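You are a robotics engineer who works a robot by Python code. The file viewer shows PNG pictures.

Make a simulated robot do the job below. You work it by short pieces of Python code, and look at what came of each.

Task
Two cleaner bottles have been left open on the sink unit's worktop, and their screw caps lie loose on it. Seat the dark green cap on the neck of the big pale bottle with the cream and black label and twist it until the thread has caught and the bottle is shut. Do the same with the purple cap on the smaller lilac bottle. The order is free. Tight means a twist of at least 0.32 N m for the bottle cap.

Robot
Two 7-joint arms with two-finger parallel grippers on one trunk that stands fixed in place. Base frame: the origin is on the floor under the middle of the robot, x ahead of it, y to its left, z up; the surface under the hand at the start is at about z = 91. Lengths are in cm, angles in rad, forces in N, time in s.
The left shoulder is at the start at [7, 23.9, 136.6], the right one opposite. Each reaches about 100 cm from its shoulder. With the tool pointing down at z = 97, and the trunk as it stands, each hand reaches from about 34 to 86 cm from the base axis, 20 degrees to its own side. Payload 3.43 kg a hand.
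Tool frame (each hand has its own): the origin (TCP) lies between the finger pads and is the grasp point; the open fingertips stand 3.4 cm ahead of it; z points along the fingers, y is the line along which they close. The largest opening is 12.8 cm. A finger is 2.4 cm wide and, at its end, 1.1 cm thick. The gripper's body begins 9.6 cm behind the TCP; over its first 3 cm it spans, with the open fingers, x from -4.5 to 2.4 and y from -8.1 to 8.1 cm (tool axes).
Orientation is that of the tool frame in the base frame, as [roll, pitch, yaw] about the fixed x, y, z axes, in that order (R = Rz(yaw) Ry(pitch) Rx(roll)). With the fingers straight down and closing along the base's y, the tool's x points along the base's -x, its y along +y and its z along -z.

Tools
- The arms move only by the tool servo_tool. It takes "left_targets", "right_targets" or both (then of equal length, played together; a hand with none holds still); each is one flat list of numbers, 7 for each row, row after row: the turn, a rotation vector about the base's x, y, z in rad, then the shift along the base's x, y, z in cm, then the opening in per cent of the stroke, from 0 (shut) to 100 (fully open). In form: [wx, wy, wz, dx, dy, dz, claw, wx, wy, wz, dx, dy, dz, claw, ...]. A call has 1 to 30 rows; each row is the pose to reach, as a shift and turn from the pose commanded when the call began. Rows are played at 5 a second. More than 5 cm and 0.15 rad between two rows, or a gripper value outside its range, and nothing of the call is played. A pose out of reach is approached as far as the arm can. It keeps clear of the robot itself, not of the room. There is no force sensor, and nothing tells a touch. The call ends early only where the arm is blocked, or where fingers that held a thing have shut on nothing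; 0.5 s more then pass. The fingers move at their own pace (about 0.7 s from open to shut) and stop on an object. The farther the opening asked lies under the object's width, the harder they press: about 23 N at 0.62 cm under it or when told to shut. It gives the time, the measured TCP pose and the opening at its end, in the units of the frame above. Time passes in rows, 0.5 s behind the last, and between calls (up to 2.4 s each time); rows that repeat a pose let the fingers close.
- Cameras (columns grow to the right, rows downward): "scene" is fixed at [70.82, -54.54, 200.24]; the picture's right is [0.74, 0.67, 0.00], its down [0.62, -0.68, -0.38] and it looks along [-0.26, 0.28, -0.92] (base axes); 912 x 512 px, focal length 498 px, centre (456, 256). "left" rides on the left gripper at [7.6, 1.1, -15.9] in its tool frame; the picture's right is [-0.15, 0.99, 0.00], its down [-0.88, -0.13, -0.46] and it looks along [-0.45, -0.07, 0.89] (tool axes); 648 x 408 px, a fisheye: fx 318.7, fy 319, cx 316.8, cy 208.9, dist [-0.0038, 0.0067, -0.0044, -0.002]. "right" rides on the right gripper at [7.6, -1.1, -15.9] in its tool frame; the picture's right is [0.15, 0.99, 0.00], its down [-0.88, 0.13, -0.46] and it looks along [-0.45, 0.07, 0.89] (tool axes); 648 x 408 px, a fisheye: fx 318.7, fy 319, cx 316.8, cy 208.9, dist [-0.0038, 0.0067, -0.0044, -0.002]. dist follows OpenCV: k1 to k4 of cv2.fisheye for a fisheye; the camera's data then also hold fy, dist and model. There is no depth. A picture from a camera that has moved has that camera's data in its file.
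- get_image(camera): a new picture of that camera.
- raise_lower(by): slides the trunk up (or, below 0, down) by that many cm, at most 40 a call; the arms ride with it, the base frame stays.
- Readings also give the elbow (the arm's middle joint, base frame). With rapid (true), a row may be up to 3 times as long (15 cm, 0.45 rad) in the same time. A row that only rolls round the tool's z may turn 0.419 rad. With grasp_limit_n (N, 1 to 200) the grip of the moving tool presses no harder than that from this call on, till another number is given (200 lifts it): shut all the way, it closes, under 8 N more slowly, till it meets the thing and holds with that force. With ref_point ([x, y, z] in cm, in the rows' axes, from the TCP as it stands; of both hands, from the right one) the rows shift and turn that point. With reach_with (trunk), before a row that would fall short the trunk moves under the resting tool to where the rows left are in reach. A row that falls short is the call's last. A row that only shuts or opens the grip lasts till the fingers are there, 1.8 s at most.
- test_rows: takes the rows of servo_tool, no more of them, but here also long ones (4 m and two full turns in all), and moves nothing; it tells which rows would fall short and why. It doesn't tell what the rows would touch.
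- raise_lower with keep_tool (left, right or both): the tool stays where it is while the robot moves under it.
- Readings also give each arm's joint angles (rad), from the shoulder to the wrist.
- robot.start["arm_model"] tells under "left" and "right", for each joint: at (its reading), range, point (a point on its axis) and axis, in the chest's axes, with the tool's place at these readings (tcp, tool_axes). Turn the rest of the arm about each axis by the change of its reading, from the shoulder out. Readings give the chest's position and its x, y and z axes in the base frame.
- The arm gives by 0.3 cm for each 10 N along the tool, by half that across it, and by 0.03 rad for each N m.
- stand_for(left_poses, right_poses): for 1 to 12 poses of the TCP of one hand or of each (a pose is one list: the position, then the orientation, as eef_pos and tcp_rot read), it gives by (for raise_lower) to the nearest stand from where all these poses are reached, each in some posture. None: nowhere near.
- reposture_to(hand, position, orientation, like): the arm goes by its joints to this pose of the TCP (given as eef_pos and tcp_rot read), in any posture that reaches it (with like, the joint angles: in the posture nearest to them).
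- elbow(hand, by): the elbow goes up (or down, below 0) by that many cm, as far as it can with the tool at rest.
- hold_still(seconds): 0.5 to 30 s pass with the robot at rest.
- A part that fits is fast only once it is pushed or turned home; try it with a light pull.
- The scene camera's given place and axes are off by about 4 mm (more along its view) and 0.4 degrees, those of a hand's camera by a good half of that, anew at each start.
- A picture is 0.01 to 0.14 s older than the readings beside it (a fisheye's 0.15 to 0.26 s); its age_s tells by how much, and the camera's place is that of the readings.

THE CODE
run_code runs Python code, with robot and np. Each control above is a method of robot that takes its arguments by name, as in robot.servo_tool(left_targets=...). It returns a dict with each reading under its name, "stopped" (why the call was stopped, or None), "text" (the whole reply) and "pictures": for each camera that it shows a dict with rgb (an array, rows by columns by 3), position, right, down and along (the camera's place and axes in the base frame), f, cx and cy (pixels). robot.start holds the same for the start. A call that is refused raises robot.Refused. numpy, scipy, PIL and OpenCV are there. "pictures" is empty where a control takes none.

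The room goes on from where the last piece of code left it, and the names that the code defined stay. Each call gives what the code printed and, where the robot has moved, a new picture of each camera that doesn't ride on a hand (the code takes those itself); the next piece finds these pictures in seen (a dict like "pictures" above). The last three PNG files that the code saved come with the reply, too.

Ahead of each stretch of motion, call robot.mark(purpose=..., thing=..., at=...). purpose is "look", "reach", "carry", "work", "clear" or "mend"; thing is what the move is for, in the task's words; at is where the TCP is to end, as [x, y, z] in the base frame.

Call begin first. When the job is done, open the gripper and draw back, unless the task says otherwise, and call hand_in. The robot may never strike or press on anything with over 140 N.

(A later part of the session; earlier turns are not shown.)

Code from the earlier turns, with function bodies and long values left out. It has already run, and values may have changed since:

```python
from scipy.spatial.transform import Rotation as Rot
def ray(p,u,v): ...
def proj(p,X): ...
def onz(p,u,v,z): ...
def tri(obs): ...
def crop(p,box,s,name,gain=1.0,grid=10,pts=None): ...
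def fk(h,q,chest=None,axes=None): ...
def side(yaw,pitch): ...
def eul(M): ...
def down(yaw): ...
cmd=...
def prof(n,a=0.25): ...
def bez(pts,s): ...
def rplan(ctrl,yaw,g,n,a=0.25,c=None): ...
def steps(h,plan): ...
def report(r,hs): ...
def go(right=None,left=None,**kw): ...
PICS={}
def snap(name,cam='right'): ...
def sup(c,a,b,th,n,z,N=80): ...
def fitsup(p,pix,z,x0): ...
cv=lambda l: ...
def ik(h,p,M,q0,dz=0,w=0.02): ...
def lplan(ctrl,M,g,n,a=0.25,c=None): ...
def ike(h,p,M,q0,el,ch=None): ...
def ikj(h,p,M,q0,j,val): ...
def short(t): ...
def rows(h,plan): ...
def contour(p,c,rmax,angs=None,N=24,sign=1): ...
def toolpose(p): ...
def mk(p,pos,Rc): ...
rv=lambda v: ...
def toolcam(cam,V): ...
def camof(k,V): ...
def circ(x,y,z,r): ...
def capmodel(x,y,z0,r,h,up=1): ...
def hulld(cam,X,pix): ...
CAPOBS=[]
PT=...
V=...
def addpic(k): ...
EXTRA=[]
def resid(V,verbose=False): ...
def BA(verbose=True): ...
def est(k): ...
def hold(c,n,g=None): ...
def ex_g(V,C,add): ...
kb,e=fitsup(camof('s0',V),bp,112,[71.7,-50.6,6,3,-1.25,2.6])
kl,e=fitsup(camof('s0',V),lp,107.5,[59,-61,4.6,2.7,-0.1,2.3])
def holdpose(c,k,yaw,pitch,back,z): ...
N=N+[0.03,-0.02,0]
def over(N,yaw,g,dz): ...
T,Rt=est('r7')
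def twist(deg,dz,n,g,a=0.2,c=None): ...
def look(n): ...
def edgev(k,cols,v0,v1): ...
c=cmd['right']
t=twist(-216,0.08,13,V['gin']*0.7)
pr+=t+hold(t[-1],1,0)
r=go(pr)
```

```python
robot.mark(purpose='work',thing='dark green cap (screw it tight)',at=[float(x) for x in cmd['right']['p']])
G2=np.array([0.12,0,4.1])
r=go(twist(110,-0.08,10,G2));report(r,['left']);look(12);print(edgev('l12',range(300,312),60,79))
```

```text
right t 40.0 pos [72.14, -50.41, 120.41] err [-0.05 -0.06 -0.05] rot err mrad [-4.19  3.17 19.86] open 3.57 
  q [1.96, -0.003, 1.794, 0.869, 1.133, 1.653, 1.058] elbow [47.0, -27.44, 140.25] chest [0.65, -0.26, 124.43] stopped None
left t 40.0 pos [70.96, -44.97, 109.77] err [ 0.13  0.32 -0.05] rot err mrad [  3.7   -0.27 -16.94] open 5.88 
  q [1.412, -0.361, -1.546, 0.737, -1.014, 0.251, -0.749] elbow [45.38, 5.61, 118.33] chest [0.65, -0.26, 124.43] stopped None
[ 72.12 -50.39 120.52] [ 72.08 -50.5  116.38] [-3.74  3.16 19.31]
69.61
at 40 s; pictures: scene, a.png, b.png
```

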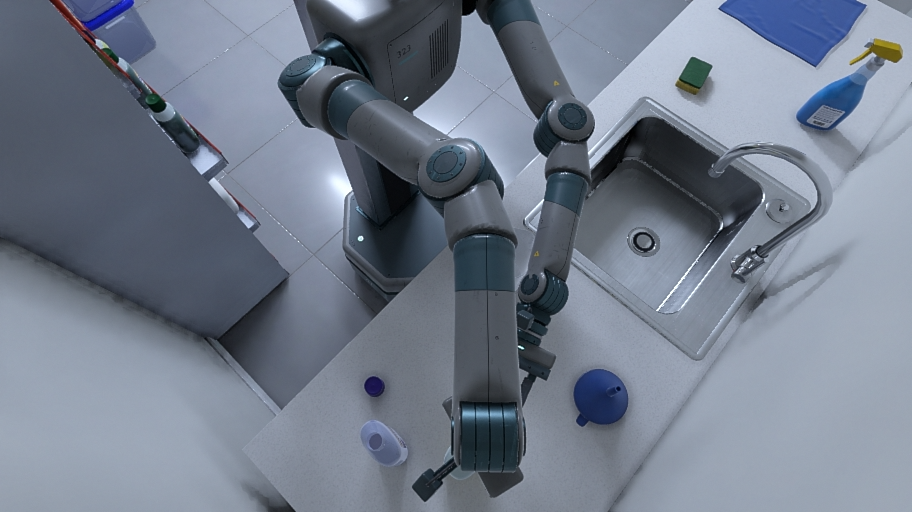

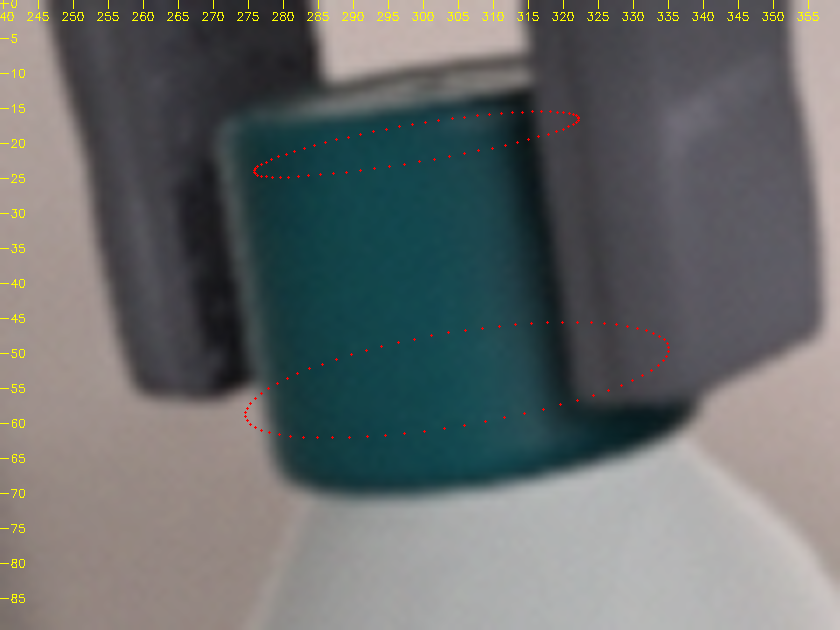

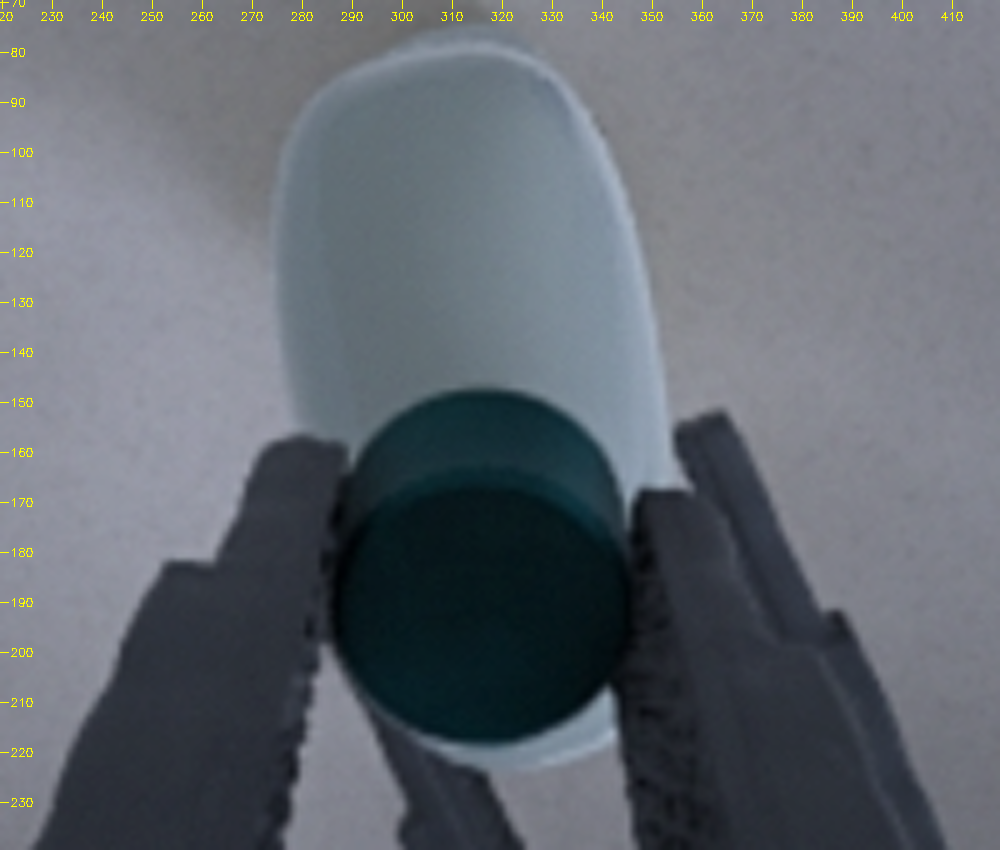

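```python
PC=V['purple'].copy();LN=V['lilneck'].copy()
def lilac_pts(c,th):
    o=[sup(c,kl[2]*s,max(1.35,kl[3]*min(1,s+0.1)),th,kl[5],z,40) for z,s in [(92,1),(95,1),(98,1),(101,1),(103,1),(105,1),(107,1),(108.5,.92),(110,.72),(111.3,.4)]]
    return np.vstack(o+[circ(c[0],c[1],z,1.95)[::3] for z in (112,113,114,115)])
BOX=[((-4.5,2.4),(-8.1,8.1),(-13.6,-9.6)),((-3.6,3.6),(-8.1,8.1),(-16,-11)),((5.3,10.5),(-3.2,1),(-19.5,-14.8)),((-5.5,5.5),(-5.5,5.5),(-29,-16))]
def clear(plan,X,wmin=0):
    o=[]
    for w in plan:
        Y=(X-w['p'])@w['R'];h=max(w['g']*0.064,wmin/2);d=1e9
        for B in BOX+[((-1.3,1.3),(h,h+1.8),(-9.6,3.4)),((-1.3,1.3),(-h-1.8,-h),(-9.6,3.4))]:
            B=np.array(B);d=min(d,np.linalg.norm(np.maximum(0,np.maximum(B[:,0]-Y,Y-B[:,1])),axis=1).min())
        o.append(d)
    return np.array(o).round(1)
JUG=np.vstack([circ(52.3,-17.7,z,5.8) for z in (95,100,105)]+[np.array([[50.6,-27.8,z] for z in (96,100,104.5)]),[[51,-25,105]]])
BIG=np.vstack([circ(N[0],N[1],z,1.8) for z in (117,118,119,119.6)]+[sup(N,*kb[2:],z) for z in np.arange(92,115,2.)])
c=cmd['right'];p0=c['p'];n=21
a=hold(c,1,50);pr=a+rplan([p0+[0,0,9],p0+[-2,0,14],(50,-50,126),(PC[0],PC[1],116),(PC[0],PC[1],103)],-10,52,n,c=a[-1])
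ML=side(-85,20)
b=hold(cmd['left'],1)+hold(cmd['left'],1,70)+hold(cmd['left'],1,90);pl=b+lplan([cmd['left']['p']-8*cmd['left']['R'][:,2],(65,-34,112)],ML,100,n-2,c=b[-1])
print(steps('right',pr),steps('left',pl))
print('lilac',clear(pr,lilac_pts(LN,kl[4])));print('big',clear(pr,BIG));print('left big',clear(pl[2:],BIG),'jug',clear(pl,JUG).min())
pr2=rplan([(PC[0],PC[1],95.2)],-10,50,2,c=pr[-1]);print(clear(pr2,lilac_pts(LN,kl[4])))
print(short(robot.test_rows(right_targets=rows('right',pr+pr2),left_targets=rows('left',pl+hold(pl[-1],2)))['text']))
```

```text
(np.float64(2.93183622104843), 0.08858468711028644) (np.float64(0.9109554589978929), 0.017513574077032617)
lilac [11.6 11.7 12.  12.6 13.5 14.5 14.7 13.1 10.9  8.8  6.9  5.4  4.1  4.2
  4.6  4.3  4.6  4.9  4.8  5.   4.9  4.7]
big [ 1.4  1.4  1.4  1.3  2.2  4.1  5.6  5.8  6.6  8.2 10.3 12.4 13.8 15.5
 16.4 16.6 16.3 15.3 14.7 14.3 14.1 14.1]
left big [2.6 2.6 2.6 2.6 2.6 2.6 2.7 2.9 3.1 3.4 3.7 4.2 4.6 5.2 5.7 6.3 6.7 7.
 7.2 7.3] jug 5.7
[3.1 2.7]
every row is in reach
at 40 s; pictures: scene
```

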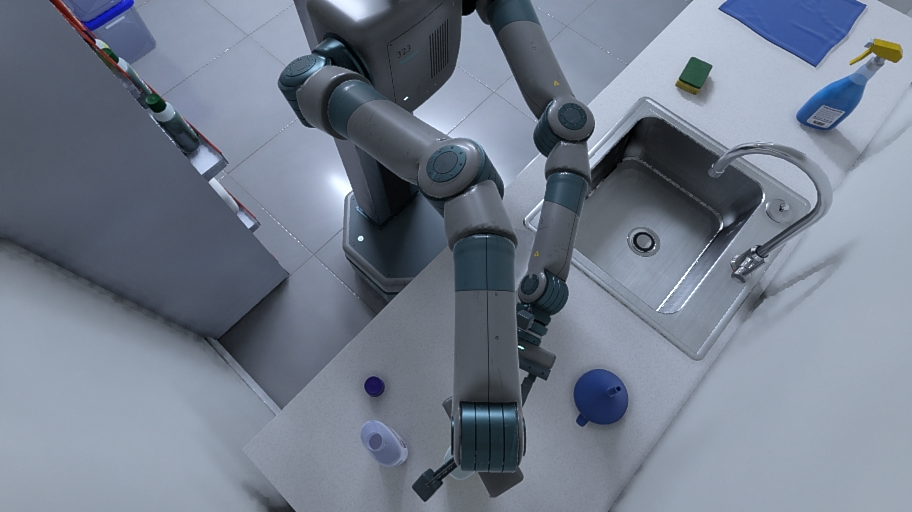

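```python
robot.mark(purpose='reach',thing='purple cap',at=[float(PC[0]),float(PC[1]),95.2])
r=go(pr,pl)
snap('r13');snap('l13','left');snap('s13','scene')
crop(PICS['r13'],(0,0,648,408),2,'a.png',1.3,grid=50,pts=proj(camof('r13',V),capmodel(PC[0],PC[1],V['zt'][0],PC[2],PC[3])[::3]))
crop(PICS['l13'],(0,0,648,408),2,'b.png',1.1,grid=50)
```

```text
right t 45.9 pos [48.86, -54.8, 102.79] err [-0.12  0.21 -0.21] rot err mrad [ 0.24 -2.07 -0.06] open 6.7 
  q [1.78, -0.134, 1.749, 1.861, 1.415, 1.37, 1.625] elbow [48.83, -21.37, 133.11] chest [0.49, -0.12, 124.63] stopped None
left t 45.9 pos [65.18, -33.74, 112.08] err [0.18 0.26 0.08] rot err mrad [-0.38  1.2   5.15] open 12.7 
  q [1.532, -0.024, -1.63, 1.253, -1.004, 0.339, -0.63] elbow [49.81, 19.52, 122.94] chest [0.49, -0.12, 124.63] stopped None
at 46 s; pictures: scene, a.png, b.png
```

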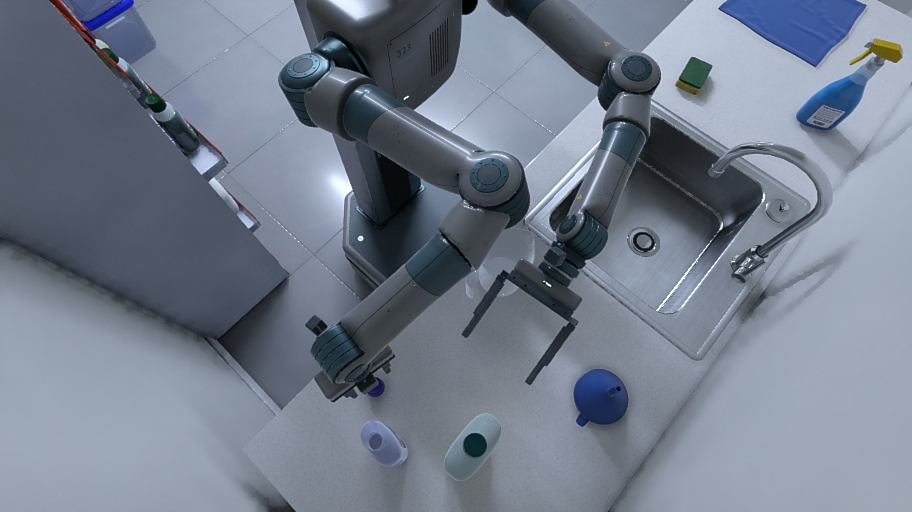

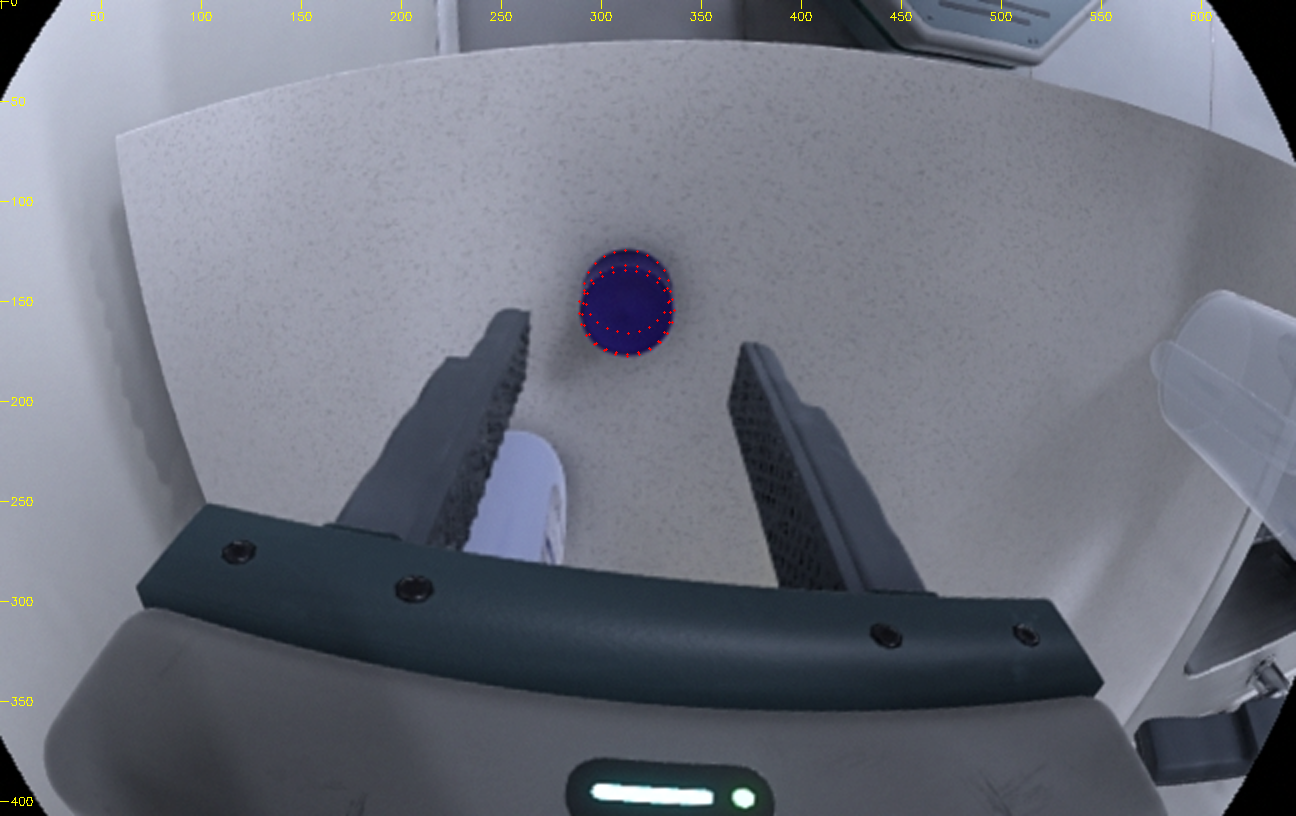

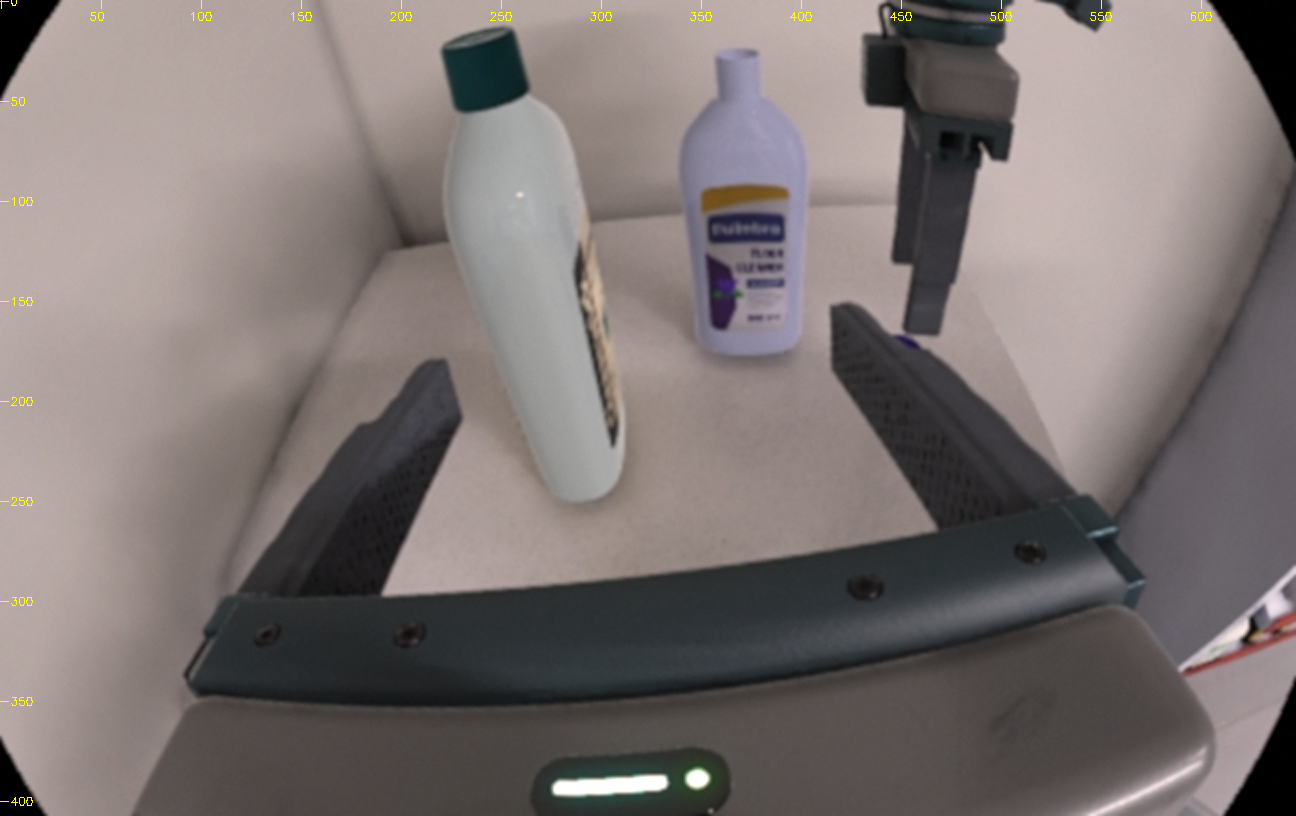

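```python
addpic('r13');addpic('l13')
u=np.array([313,150.])
for i in range(2): C=contour(PICS['r13'],u,34);u=C.mean(0)
CAPOBS.append(('r13','purple',C));PT['corner'].append(('r13',57.5,67.5))
BA(False);PC=V['purple'].copy()
print(est('r13')[0],cmd['right']['p'])
cmd['right']['p']=est('r13')[0]
tg=np.array([PC[0],PC[1],95.25])
robot.mark(purpose='reach',thing='purple cap',at=[float(x) for x in tg])
pr=rplan([tg],-10,50,7,a=0.35);pr+=hold(pr[-1],1,0)
r=go(pr)
p=snap('r14');crop(p,(220,100,420,260),5,'a.png',1.5)
crop(PICS['l13'],(345,10,395,60),14,'b.png',1.2,grid=5,pts=proj(camof('l13',V),circ(*V['lilneck'],1.35)))
```

```text
m_scene [0.4  0.03 0.17] [ 2.39 -4.26  1.  ]
m_right [-0.06 -0.01  0.27] [-2.93  0.78 -2.76]
m_left [ 0.21 -0.17 -0.02] [-2.41 -0.96 -1.16]
zt [91.05] +- [0.14]
green [ 48.98 -37.07   1.78   3.09] +- [0.05 0.05 0.02 0.09]
purple [ 48.96 -55.     1.92   3.08] +- [0.06 0.05 0.02 0.1 ]
bigneck [ 72.16 -50.34 119.07] +- [0.07 0.09 0.09]
lilneck [ 59.69 -61.06 114.15] +- [0.07 0.09 0.11]
corner [ 37.87 -81.62  91.04] +- [0.14 0.2  0.17]
fing [-0.03  0.03 -0.01] +- [0.02 0.03 0.06]
gin [ 0.09 -0.    4.16] +- [0.05 0.02 0.15]
[ 48.87 -54.79 102.91] [ 48.98 -55.01 103.  ]
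right t 48.1 pos [49.28, -55.18, 95.16] err [ 0.32 -0.18 -0.09] rot err mrad [ 4.24  3.31 -2.07] open 3.97 
  q [1.665, -0.11, 1.833, 1.831, 1.545, 1.307, 1.613] elbow [49.79, -22.51, 127.8] chest [0.48, -0.12, 124.63] stopped None
at 48 s; pictures: scene, a.png, b.png
```

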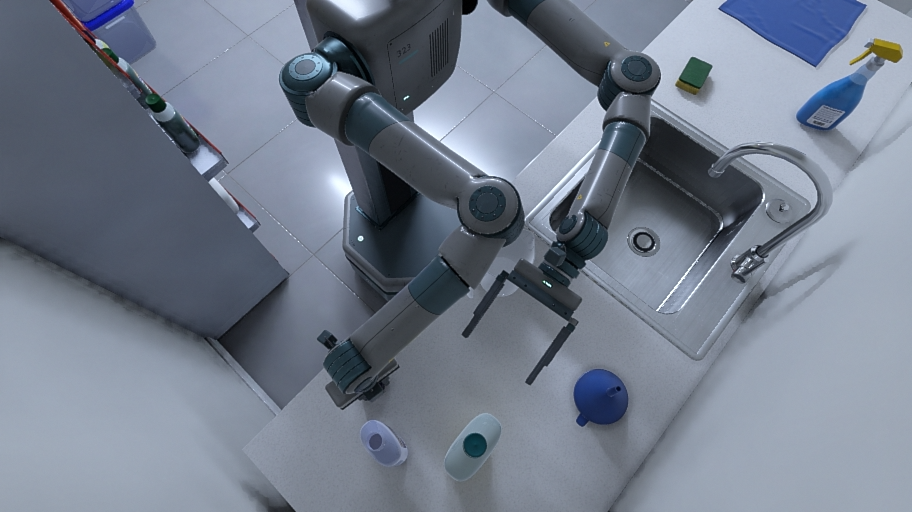

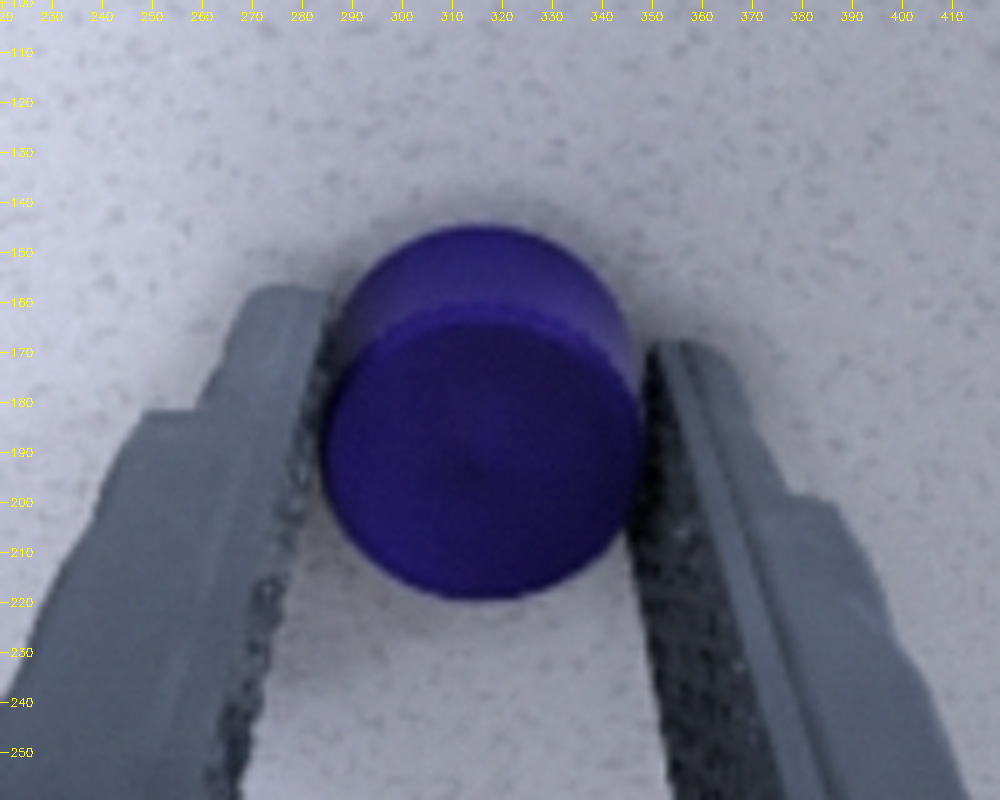

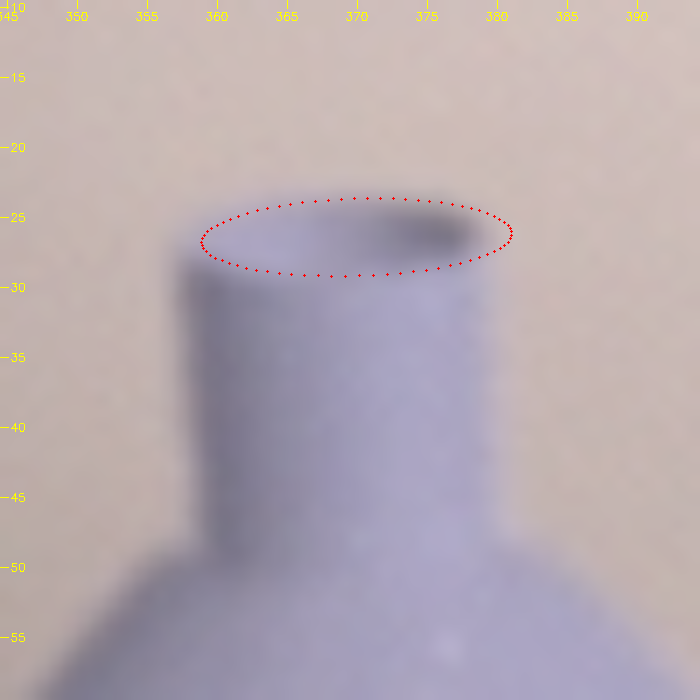

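```python
p=PICS['r14']
Cp=np.vstack([contour(p,(316,189.5),38,angs=np.arange(45,151,10)),contour(p,(316,175),38,angs=np.arange(215,331,10))])
V['pin']=np.array([0,0,4.1]);addpic('r14');PICS['r14']['tp']=toolpose(PICS['r14'])
def ex_p(V,C,add):
    g=V['pin'];c=V['purple'];add('pin',hulld(toolcam('right',V),capmodel(g[0],g[1],g[2],c[2],c[3],-1),Cp),0.7);add('pin y',g[1],0.03)
    T,Rt=PICS['r14']['tp'];e=V['e_r14'];X=T+e[:3]+rv(e[3:])@Rt@g
    add('pin world',[(X-np.r_[c[:2],0])[:2]@Rt[:2,0],X[2]-V['zt'][0]],0.03)
EXTRA.append(ex_p);PT['lilneck'].append(('l13',368.1,26.6));BA(False)
print(est('r14')[0]);LN=V['lilneck'].copy();PI=V['pin'].copy()
def carry(Y,n=24):
    c=cmd['right'];tg=over(LN,Y,PI,1.2);s=prof(n,0.3)
    ps=bez([c['p'],c['p']+[-1,0.5,16],c['p']+[0,0,30],tg+[0,0,6],tg],s)
    k=7;sy=np.r_[np.zeros(k),prof(n-k,0.2)]
    return [dict(p=ps[i],yaw=c['yaw']+(Y-c['yaw'])*sy[i],R=down(c['yaw']+(Y-c['yaw'])*sy[i]),g=0) for i in range(n)]
HB=np.array([61.1,-48.3]);ML=side(-85,20);HL=np.r_[HB,104.6]-1.5*ML[:,2]
for Y in (250,260,270,280):
    pr=carry(Y);a=rplan([over(LN,Y,PI,-2.6)],Y,0,1,c=pr[-1]);t=twist(330,0,6,PI,a=0,c=a[-1])
    m=rplan([np.r_[HB,t[-1]['p'][2]]],t[-1]['yaw']+10,0,3,c=t[-1]);t2=twist(-150,0,3,PI,a=0,c=m[-1])
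    Rr=pr[1::2]+a+t+m+t2;l=lplan([HL+[-1,8,2],HL],ML,100,6);Ll=hold(cmd['left'],13)+l+hold(l[-1],6)
    print(Y,steps('right',pr),short(robot.test_rows(right_targets=rows('right',Rr),left_targets=rows('left',Ll))['text']))
print(clear(pr,lilac_pts(LN,kl[4]),3.9),clear(pr,BIG,3.9),clear(l,JUG),clear(l,BIG))
for w in pr[10:]: print(w['p']+w['R']@PI-LN)
```

```text
m_scene [0.48 0.02 0.15] [ 2.58 -3.66  1.15]
m_right [-0.06 -0.01  0.29] [-3.11  0.54 -2.94]
m_left [ 0.21 -0.16 -0.  ] [-2.26 -1.21 -1.01]
zt [91.06] +- [0.13]
green [ 49.   -37.06   1.78   3.08] +- [0.05 0.05 0.01 0.09]
purple [ 48.97 -55.     1.92   3.09] +- [0.05 0.05 0.02 0.09]
bigneck [ 72.18 -50.33 119.04] +- [0.07 0.09 0.09]
lilneck [ 59.74 -61.06 114.12] +- [0.07 0.09 0.1 ]
corner [ 37.9  -81.6   91.06] +- [0.14 0.19 0.16]
fing [-0.03  0.02 -0.02] +- [0.02 0.03 0.06]
gin [ 0.09 -0.    4.15] +- [0.05 0.02 0.14]
pin [ 0.21 -0.01  4.14] +- [0.05 0.02 0.14]
[ 49.17 -55.12  95.21]
250 (np.float64(2.1911271153119674), 0.3325153143885752) right hand would fall short: row 19, 20, 21, 22 (row 19: joint 7 at its end (1 is at the shoulder); short by 0.1 cm and 0.192 rad; )
260 (np.float64(2.1925171005823443), 0.34530436494198247) every row is in reach
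270 (np.float64(2.193811703059726), 0.35809341549538865) every row is in reach
280 (np.float64(2.194972167949883), 0.37088246604879554) every row is in reach
[2.8 2.8 2.9 3.  3.3 3.9 4.9 5.2 4.5 4.4 3.9 4.1 4.4 4.5 4.7 4.9 4.4 4.3
 4.  3.3 2.4 1.7 1.2 1.1] [13.7 13.7 13.7 13.8 13.9 14.2 14.4 14.7 16.1 16.3 14.5 12.9 12.9 14.3
 14.  13.6 13.5 13.4 12.9 11.1  9.6  8.8  8.5  8.5] [5.8 4.6 3.2 2.7 2.7 2.8] [6.7 4.6 2.1 0.2 0.  0. ]
[-10.59   5.68  -6.81]
[-10.11   5.39  -4.67]
[-9.46  5.04 -2.58]
[-8.61  4.61 -0.57]
[-7.54  4.06  1.29]
[-6.19  3.38  2.89]
[-4.55  2.52  4.05]
[-2.88  1.64  4.48]
[-1.49  0.89  4.19]
[-0.57  0.39  3.42]
[-0.13  0.13  2.54]
[0.   0.03 1.81]
[0.01 0.   1.35]
[0.  0.  1.2]
at 48 s; pictures: scene
```

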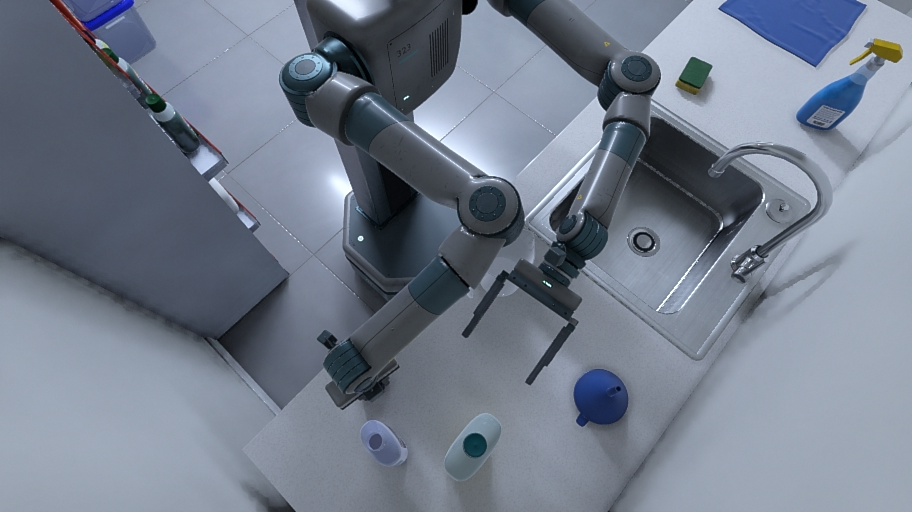

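```python
Y=280
N2=onz(camof('s13',V),475.2,444.8,119.5);print(N2)
kb2=kb.copy();kb2[4]-=0.03
BIG=np.vstack([circ(N2[0],N2[1],z,1.8) for z in (117,118,119,119.6)]+[sup(N2,*kb2[2:],z) for z in np.arange(92,115,2.)])
for HB,yaw,pitch in [((57.8,-48),-85,24),((57.8,-48),-85,28),((58,-47.5),-90,24),((58.3,-47),-90,28)]:
    ML=side(yaw,pitch);HL=np.r_[HB,105]-1.5*ML[:,2]
    pr=carry(Y);a=rplan([over(LN,Y,PI,-2.6)],Y,0,1,c=pr[-1]);t=twist(330,0,6,PI,a=0,c=a[-1])
    m=rplan([np.r_[HB,t[-1]['p'][2]]],t[-1]['yaw']+yaw+95,0,3,c=t[-1]);t2=twist(-150,0,3,PI,a=0,c=m[-1])
    Rr=pr[1::2]+a+t+m+t2;l=lplan([HL+[0,7,4],HL],ML,100,6);Ll=hold(cmd['left'],13)+l+hold(l[-1],6)
    print(HB,yaw,pitch,short(robot.test_rows(right_targets=rows('right',Rr),left_targets=rows('left',Ll))['text']),clear(l,JUG),clear(l,BIG))
```

```text
[ 72.18 -50.62 119.5 ]
(57.8, -48) -85 24 every row is in reach [6.1 5.6 4.7 4.2 3.4 3.4] [6.9 4.9 3.3 2.6 2.7 2.8]
(57.8, -48) -85 28 every row is in reach [6.2 5.9 5.1 5.1 4.6 4.7] [6.9 4.8 3.2 2.6 2.7 2.8]
(58, -47.5) -90 24 every row is in reach [6.1 5.6 4.5 4.2 3.6 3.5] [6.9 4.8 3.2 2.5 2.7 2.7]
(58.3, -47) -90 28 every row is in reach [6.1 5.7 4.8 4.7 4.7 4.6] [6.9 4.9 3.3 2.4 2.4 2.4]
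at 48 s; pictures: scene
```

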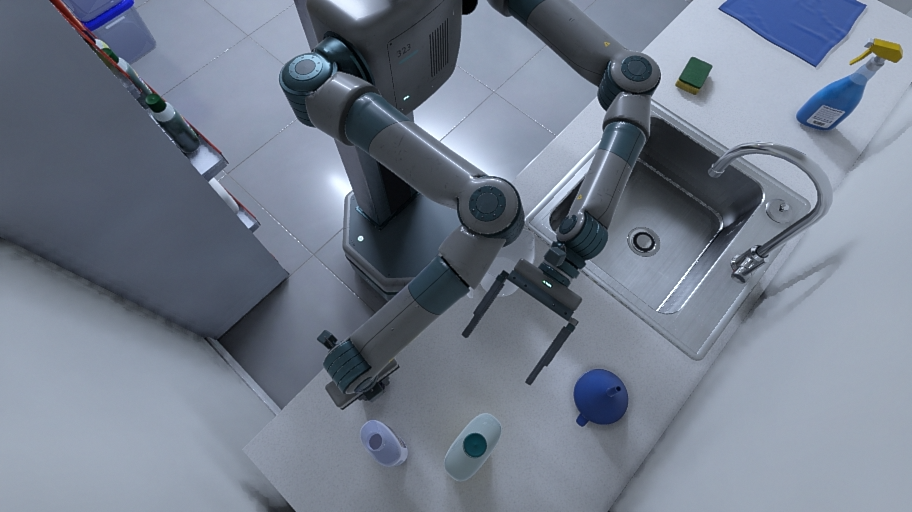

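```python
Y=275
cmd['right']['p']=0.5*(cmd['right']['p']+est('r14')[0])
pr=carry(Y,25);print(steps('right',pr))
robot.mark(purpose='carry',thing='purple cap onto the neck of the lilac bottle',at=[float(x) for x in over(LN,Y,PI,-2.4)])
r=go(pr)
snap('r15');snap('l15','left')
T,Rt=est('r15');X=T+Rt@PI;print(T,X,X-LN)
crop(PICS['l15'],(335,0,405,60),13,'a.png',1.3,grid=5,pts=proj(camof('l13',V),np.vstack([circ(*LN,1.35),circ(LN[0],LN[1],LN[2]+1.2,1.95)])))
crop(PICS['r15'],(240,90,400,240),6,'b.png',1.2,pts=proj(camof('r15',V),np.vstack([circ(LN[0],LN[1],LN[2]-3,1.35)[::2],sup(LN,*kl[2:],107.5)])))
```

```text
(np.float64(2.0990736991121146), 0.34436688702811225)
Traceback (most recent call last):
  File "code36", line 6, in <module>
    r=go(pr)
  File "code5", line 33, in go
    r=robot.servo_tool(**a,**kw)
Refused: row 10 steps farther than a row can; nothing moved
at 48 s; pictures: scene
```

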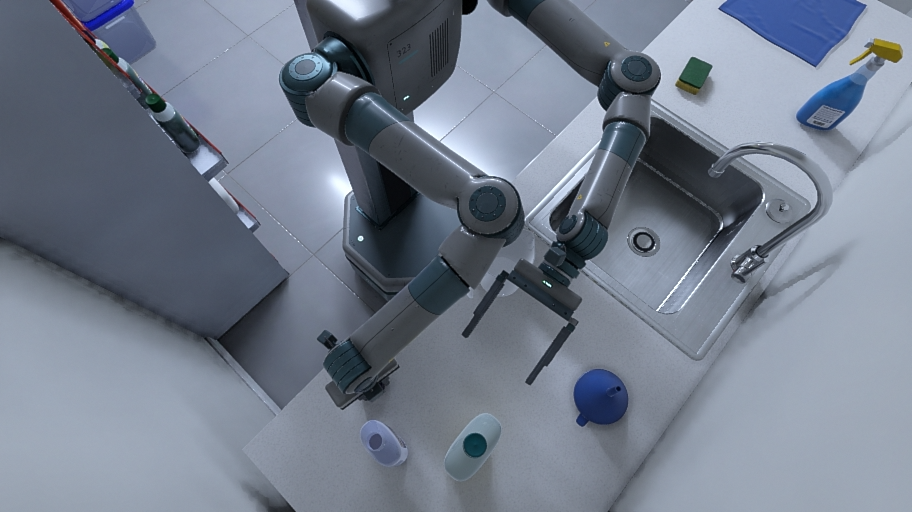

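```python
n=30;c=cmd['right']
dy=np.r_[0,0,0.06,0.12,np.full(24,0.149),0.13,0.07];ys=c['yaw']+np.degrees(np.cumsum(dy));Y=ys[-1]
tg=over(LN,Y,PI,1.2);t=(np.arange(n)+.5)/n;v=np.minimum(t/0.1,(1-t)/0.9+0.03);s=np.cumsum(v)/v.sum()
ps=bez([c['p'],c['p']+[-1,0.5,16],c['p']+[0,0,29],tg+[0,0,5],tg],s)
pr=[dict(p=ps[i],yaw=ys[i],R=down(ys[i]),g=0) for i in range(n)]
cl=clear(pr,lilac_pts(LN,kl[4]),3.9);print(Y,steps('right',pr),cl)
tx=robot.test_rows(right_targets=rows('right',pr))['text'];print(tx)
assert cl[:20].min()>2.2 and 'every' in tx
robot.mark(purpose='carry',thing='purple cap onto the neck of the lilac bottle',at=[float(x) for x in over(LN,Y,PI,-2.4)])
r=go(pr)
snap('r15');snap('l15','left')
T,Rt=est('r15');X=T+Rt@PI;print(T,X,X-LN)
crop(PICS['l15'],(335,0,405,60),13,'a.png',1.3,grid=5,pts=proj(camof('l13',V),np.vstack([circ(*LN,1.35),circ(LN[0],LN[1],LN[2]+1.2,1.95)])))
crop(PICS['r15'],(240,90,400,240),6,'b.png',1.2,pts=proj(camof('r15',V),np.vstack([circ(LN[0],LN[1],LN[2]-3,1.35)[::2],sup(LN,*kl[2:],107.5)])))
```

```text
216.66210375375366 (np.float64(2.27645780907846), 0.1490000000000003) [2.7 2.8 2.9 3.1 3.4 2.3 2.2 3.9 3.8 3.9 4.1 4.3 3.9 3.2 2.8 2.9 3.2 3.5
 3.6 3.7 3.7 3.5 3.2 2.8 2.4 2.  1.6 1.4 1.2 1.1]
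every row is in reach
Traceback (most recent call last):
  File "code37", line 9, in <module>
    assert cl[:20].min()>2.2 and 'every' in tx
           ^^^^^^^^^^^^^^^^^^^^^^^^^^^^^^^^^^^
AssertionError
at 48 s; pictures: scene
```

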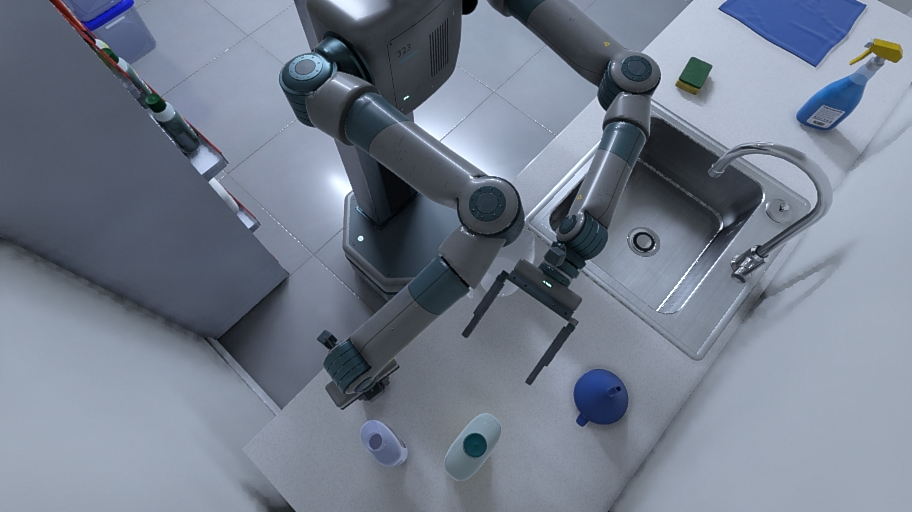

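```python
ps=bez([c['p'],c['p']+[-3,1.5,16],c['p']+[-0.5,0,29],tg+[0,0,5],tg],s)
pr=[dict(p=ps[i],yaw=ys[i],R=down(ys[i]),g=0) for i in range(n)]
cl=clear(pr,lilac_pts(LN,kl[4]),3.9);print(Y,steps('right',pr),cl)
tx=robot.test_rows(right_targets=rows('right',pr))['text'];print(tx)
assert cl[:20].min()>2.5 and 'every' in tx
robot.mark(purpose='carry',thing='purple cap onto the neck of the lilac bottle',at=[float(x) for x in over(LN,Y,PI,-2.4)])
r=go(pr)
snap('r15');snap('l15','left')
T,Rt=est('r15');X=T+Rt@PI;print(T,X,X-LN)
crop(PICS['l15'],(335,0,405,60),13,'a.png',1.3,grid=5,pts=proj(camof('l13',V),np.vstack([circ(*LN,1.35),circ(LN[0],LN[1],LN[2]+1.2,1.95)])))
crop(PICS['r15'],(240,90,400,240),6,'b.png',1.2,pts=proj(camof('r15',V),np.vstack([circ(LN[0],LN[1],LN[2]-3,1.35)[::2],sup(LN,*kl[2:],107.5)])))
```

```text
216.66210375375366 (np.float64(2.3290873046203666), 0.1490000000000003) [2.8 3.  3.2 3.6 4.  3.1 3.  4.4 4.8 4.8 5.  5.1 4.6 3.7 3.2 3.2 3.4 3.6
 3.7 3.7 3.7 3.5 3.2 2.8 2.4 2.  1.6 1.4 1.2 1.1]
every row is in reach
right t 54.7 pos [59.54, -61.37, 119.45] err [-0.04 -0.18 -0.01] rot err mrad [4.09 5.55 2.12] open 3.97 
  q [2.253, 0.159, 2.138, 1.22, 0.672, 1.312, -1.686] elbow [40.54, -33.34, 149.53] chest [0.53, -0.18, 124.56] stopped None
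[ 59.58 -61.36 119.58] [ 59.73 -61.21 115.44] [-0.02 -0.15  1.32]
at 55 s; pictures: scene, a.png, b.png
```

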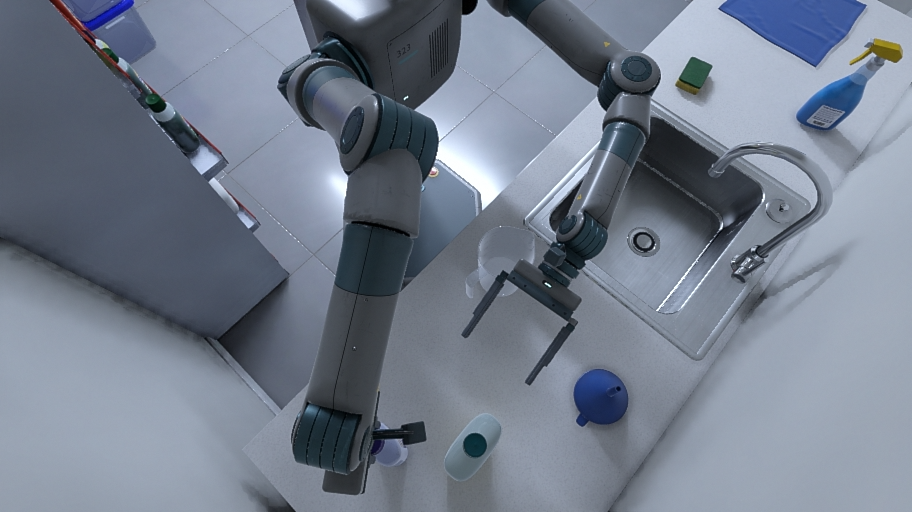

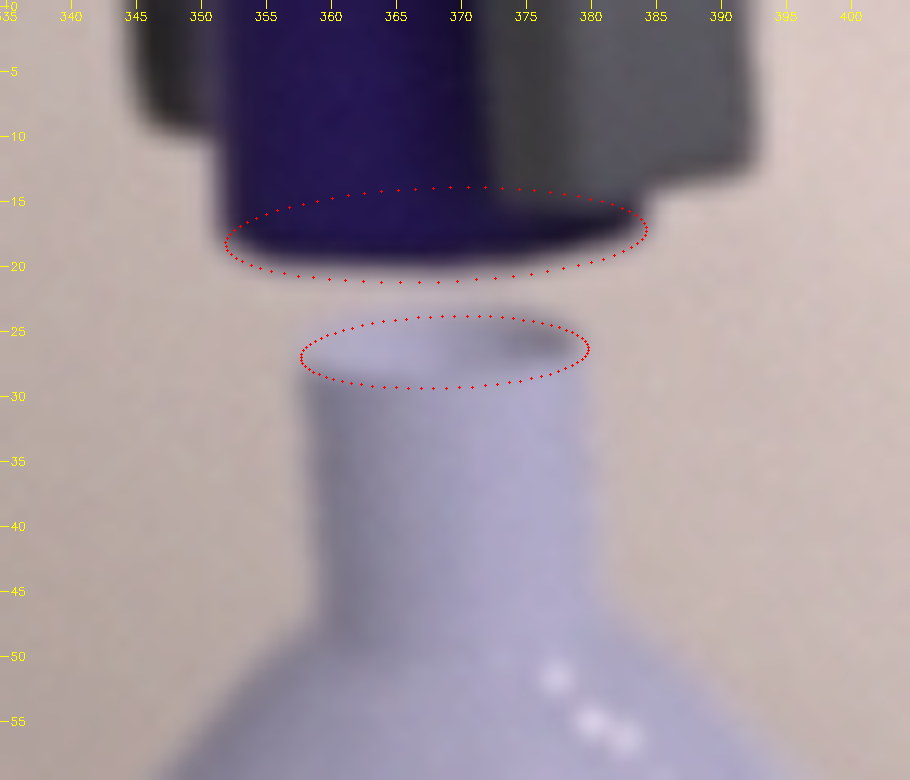

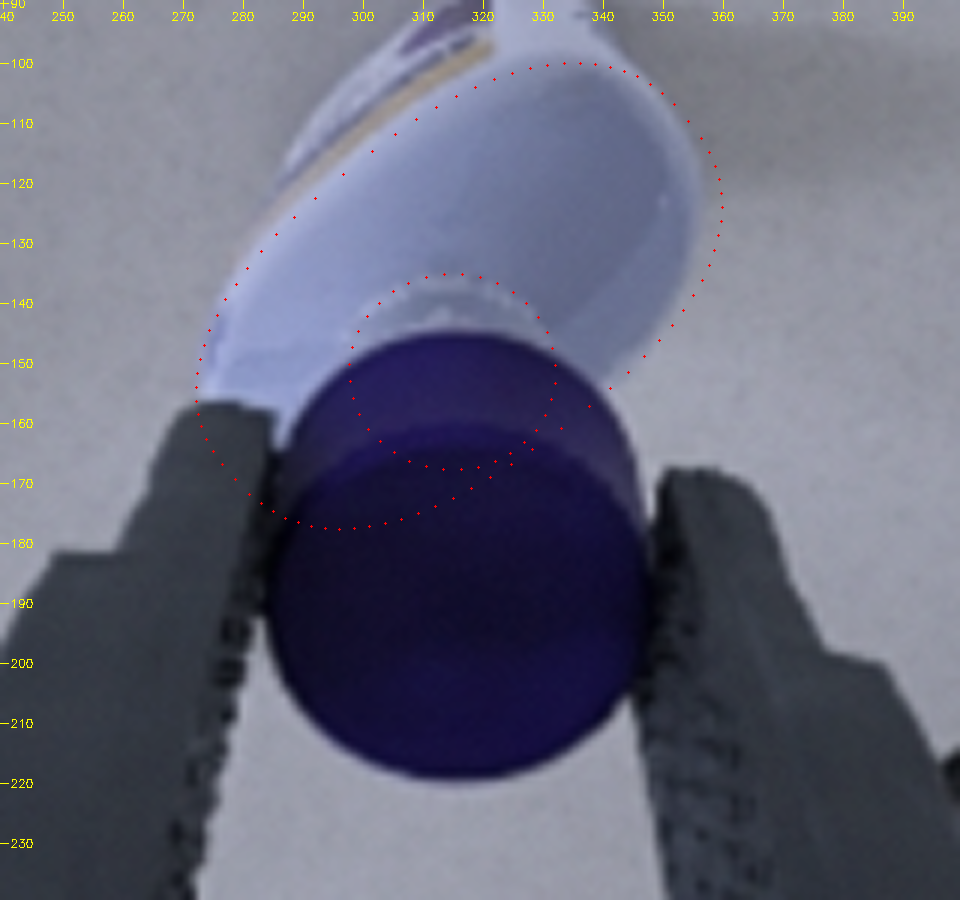

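```python
c=cmd['right']['p'];dx=np.array([0.02,0.13,0])
r=go(rplan([c+dx+[0,0,-0.3],c+dx+[0,0,-0.8],c+dx+[0,0,-3.7]],Y,0,8,a=0.35))
def look2(n,lk='l13',box=(330,0,410,75)):
    snap('r%d'%n);snap('l%d'%n,'left')
    T,Rt=est('r%d'%n);print(T,T+Rt@PI-LN,1000*Rot.from_matrix(Rt@cmd['right']['R'].T).as_rotvec())
    crop(PICS['l%d'%n],box,10,'a.png',1.3,grid=5,pts=proj(camof(lk,V),np.vstack([circ(*LN,1.35),circ(LN[0],LN[1],LN[2]-2.3,1.95)])))
    crop(PICS['r%d'%n],(230,70,410,240),5,'b.png',1.2,pts=proj(camof('r%d'%n,V),sup(LN,*kl[2:],107.5)))
look2(16)
print(edgev('l16',range(360,370),40,60))
```

```text
right t 56.5 pos [59.58, -60.96, 115.98] err [-0.02  0.1   0.22] rot err mrad [ 1.87  0.15 -0.87] open 3.97 
  q [2.22, 0.154, 2.162, 1.276, 0.703, 1.237, -1.71] elbow [41.74, -33.07, 148.38] chest [0.49, -0.16, 124.56] stopped None
[ 59.59 -60.98 116.05] [ 0.01  0.22 -2.21] [ 0.46  0.98 -1.53]
48.52
at 57 s; pictures: scene, a.png, b.png
```

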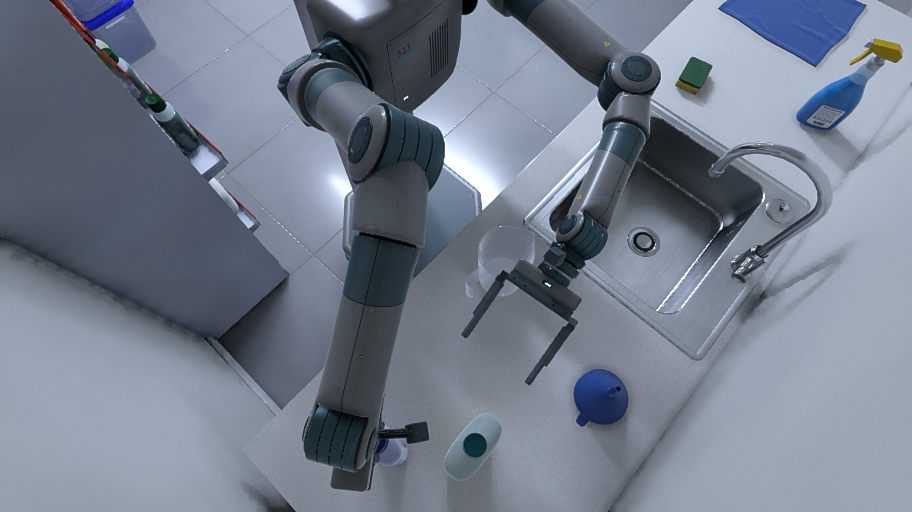

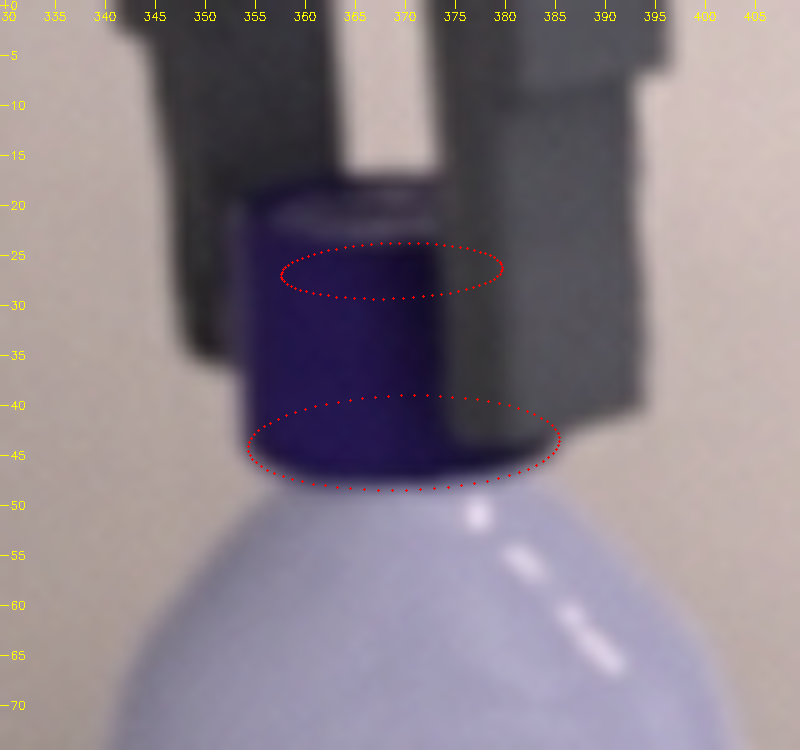

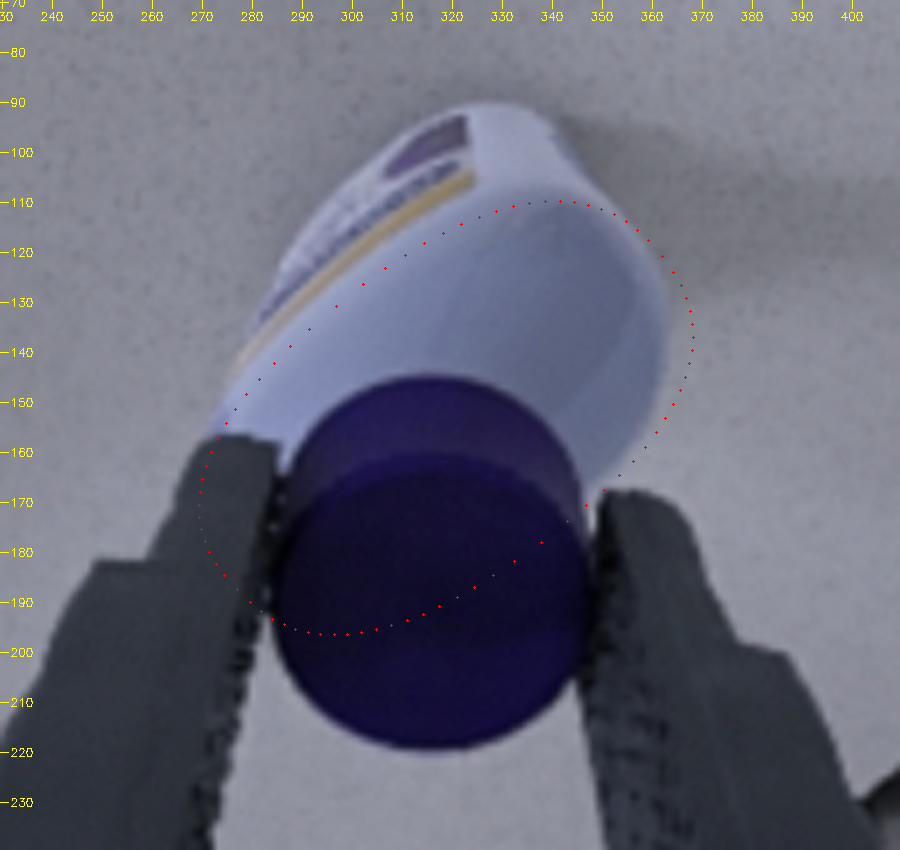

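```python
HB=np.array([57.8,-48.]);ML=side(-85,25);HL=np.r_[HB,105]-1.5*ML[:,2]
cmd['left']['p']=est('l13')[0]
p1=rplan([cmd['right']['p']+[0,-0.07,-0.25]],Y,0,2,a=0)
pr=p1+twist(268,-0.22,19,PI,c=p1[-1]);pl=lplan([HL+[0,7,4],HL],ML,100,len(pr));print(steps('right',pr),steps('left',pl),clear(pl,JUG).min(),clear(pl,BIG).min())
m=rplan([np.r_[HB,pr[-1]['p'][2]]],pr[-1]['yaw']+10,0,3,c=pr[-1]);t2=twist(-240,0,5,PI,a=0,c=m[-1])
tx=short(robot.test_rows(right_targets=rows('right',pr+m+t2),left_targets=rows('left',pl+hold(pl[-1],8)))['text']);print(tx)
assert 'every' in tx
robot.mark(purpose='work',thing='purple cap (screw it on)',at=[float(x) for x in pr[-1]['p']])
r=go(pr,pl)
snap('r17');snap('l17','left');T,Rt=est('r17');print(T,T+Rt@PI-LN)
crop(PICS['r17'],(150,20,520,290),3,'b.png',1.2,pts=proj(camof('r17',V),sup(LN,*kl[2:],107.5)))
crop(PICS['l17'],(150,0,500,300),3,'a.png',1.2,pts=proj(camof('l17',V),np.vstack([sup(LN,*kl[2:],z) for z in (91.1,107.5)])))
```

```text
(np.float64(0.1298075498574727), 0.30751614363858615) (np.float64(1.0602960134939619), 0.005536542944393093) 3.7 2.6
every row is in reach
right t 61.3 pos [59.87, -61.15, 115.66] err [-0.03  0.01  0.37] rot err mrad [4.74 0.49 5.42] open 3.97 
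  q [1.843, 0.051, 1.56, 1.258, 1.312, 1.653, 2.712] elbow [48.0, -29.27, 136.0] chest [0.56, -0.19, 124.65] stopped None
left t 61.3 pos [57.54, -46.7, 105.52] err [-0.14 -0.05 -0.11] rot err mrad [ 4.61 -1.57 -3.31] open 12.7 
  q [1.566, -0.346, -1.847, 1.058, -1.035, 0.216, -0.44] elbow [46.49, 6.55, 123.67] chest [0.56, -0.19, 124.65] stopped None
[ 59.83 -61.13 115.76] [-0.05  0.11 -2.49]
at 61 s; pictures: scene, b.png, a.png
```

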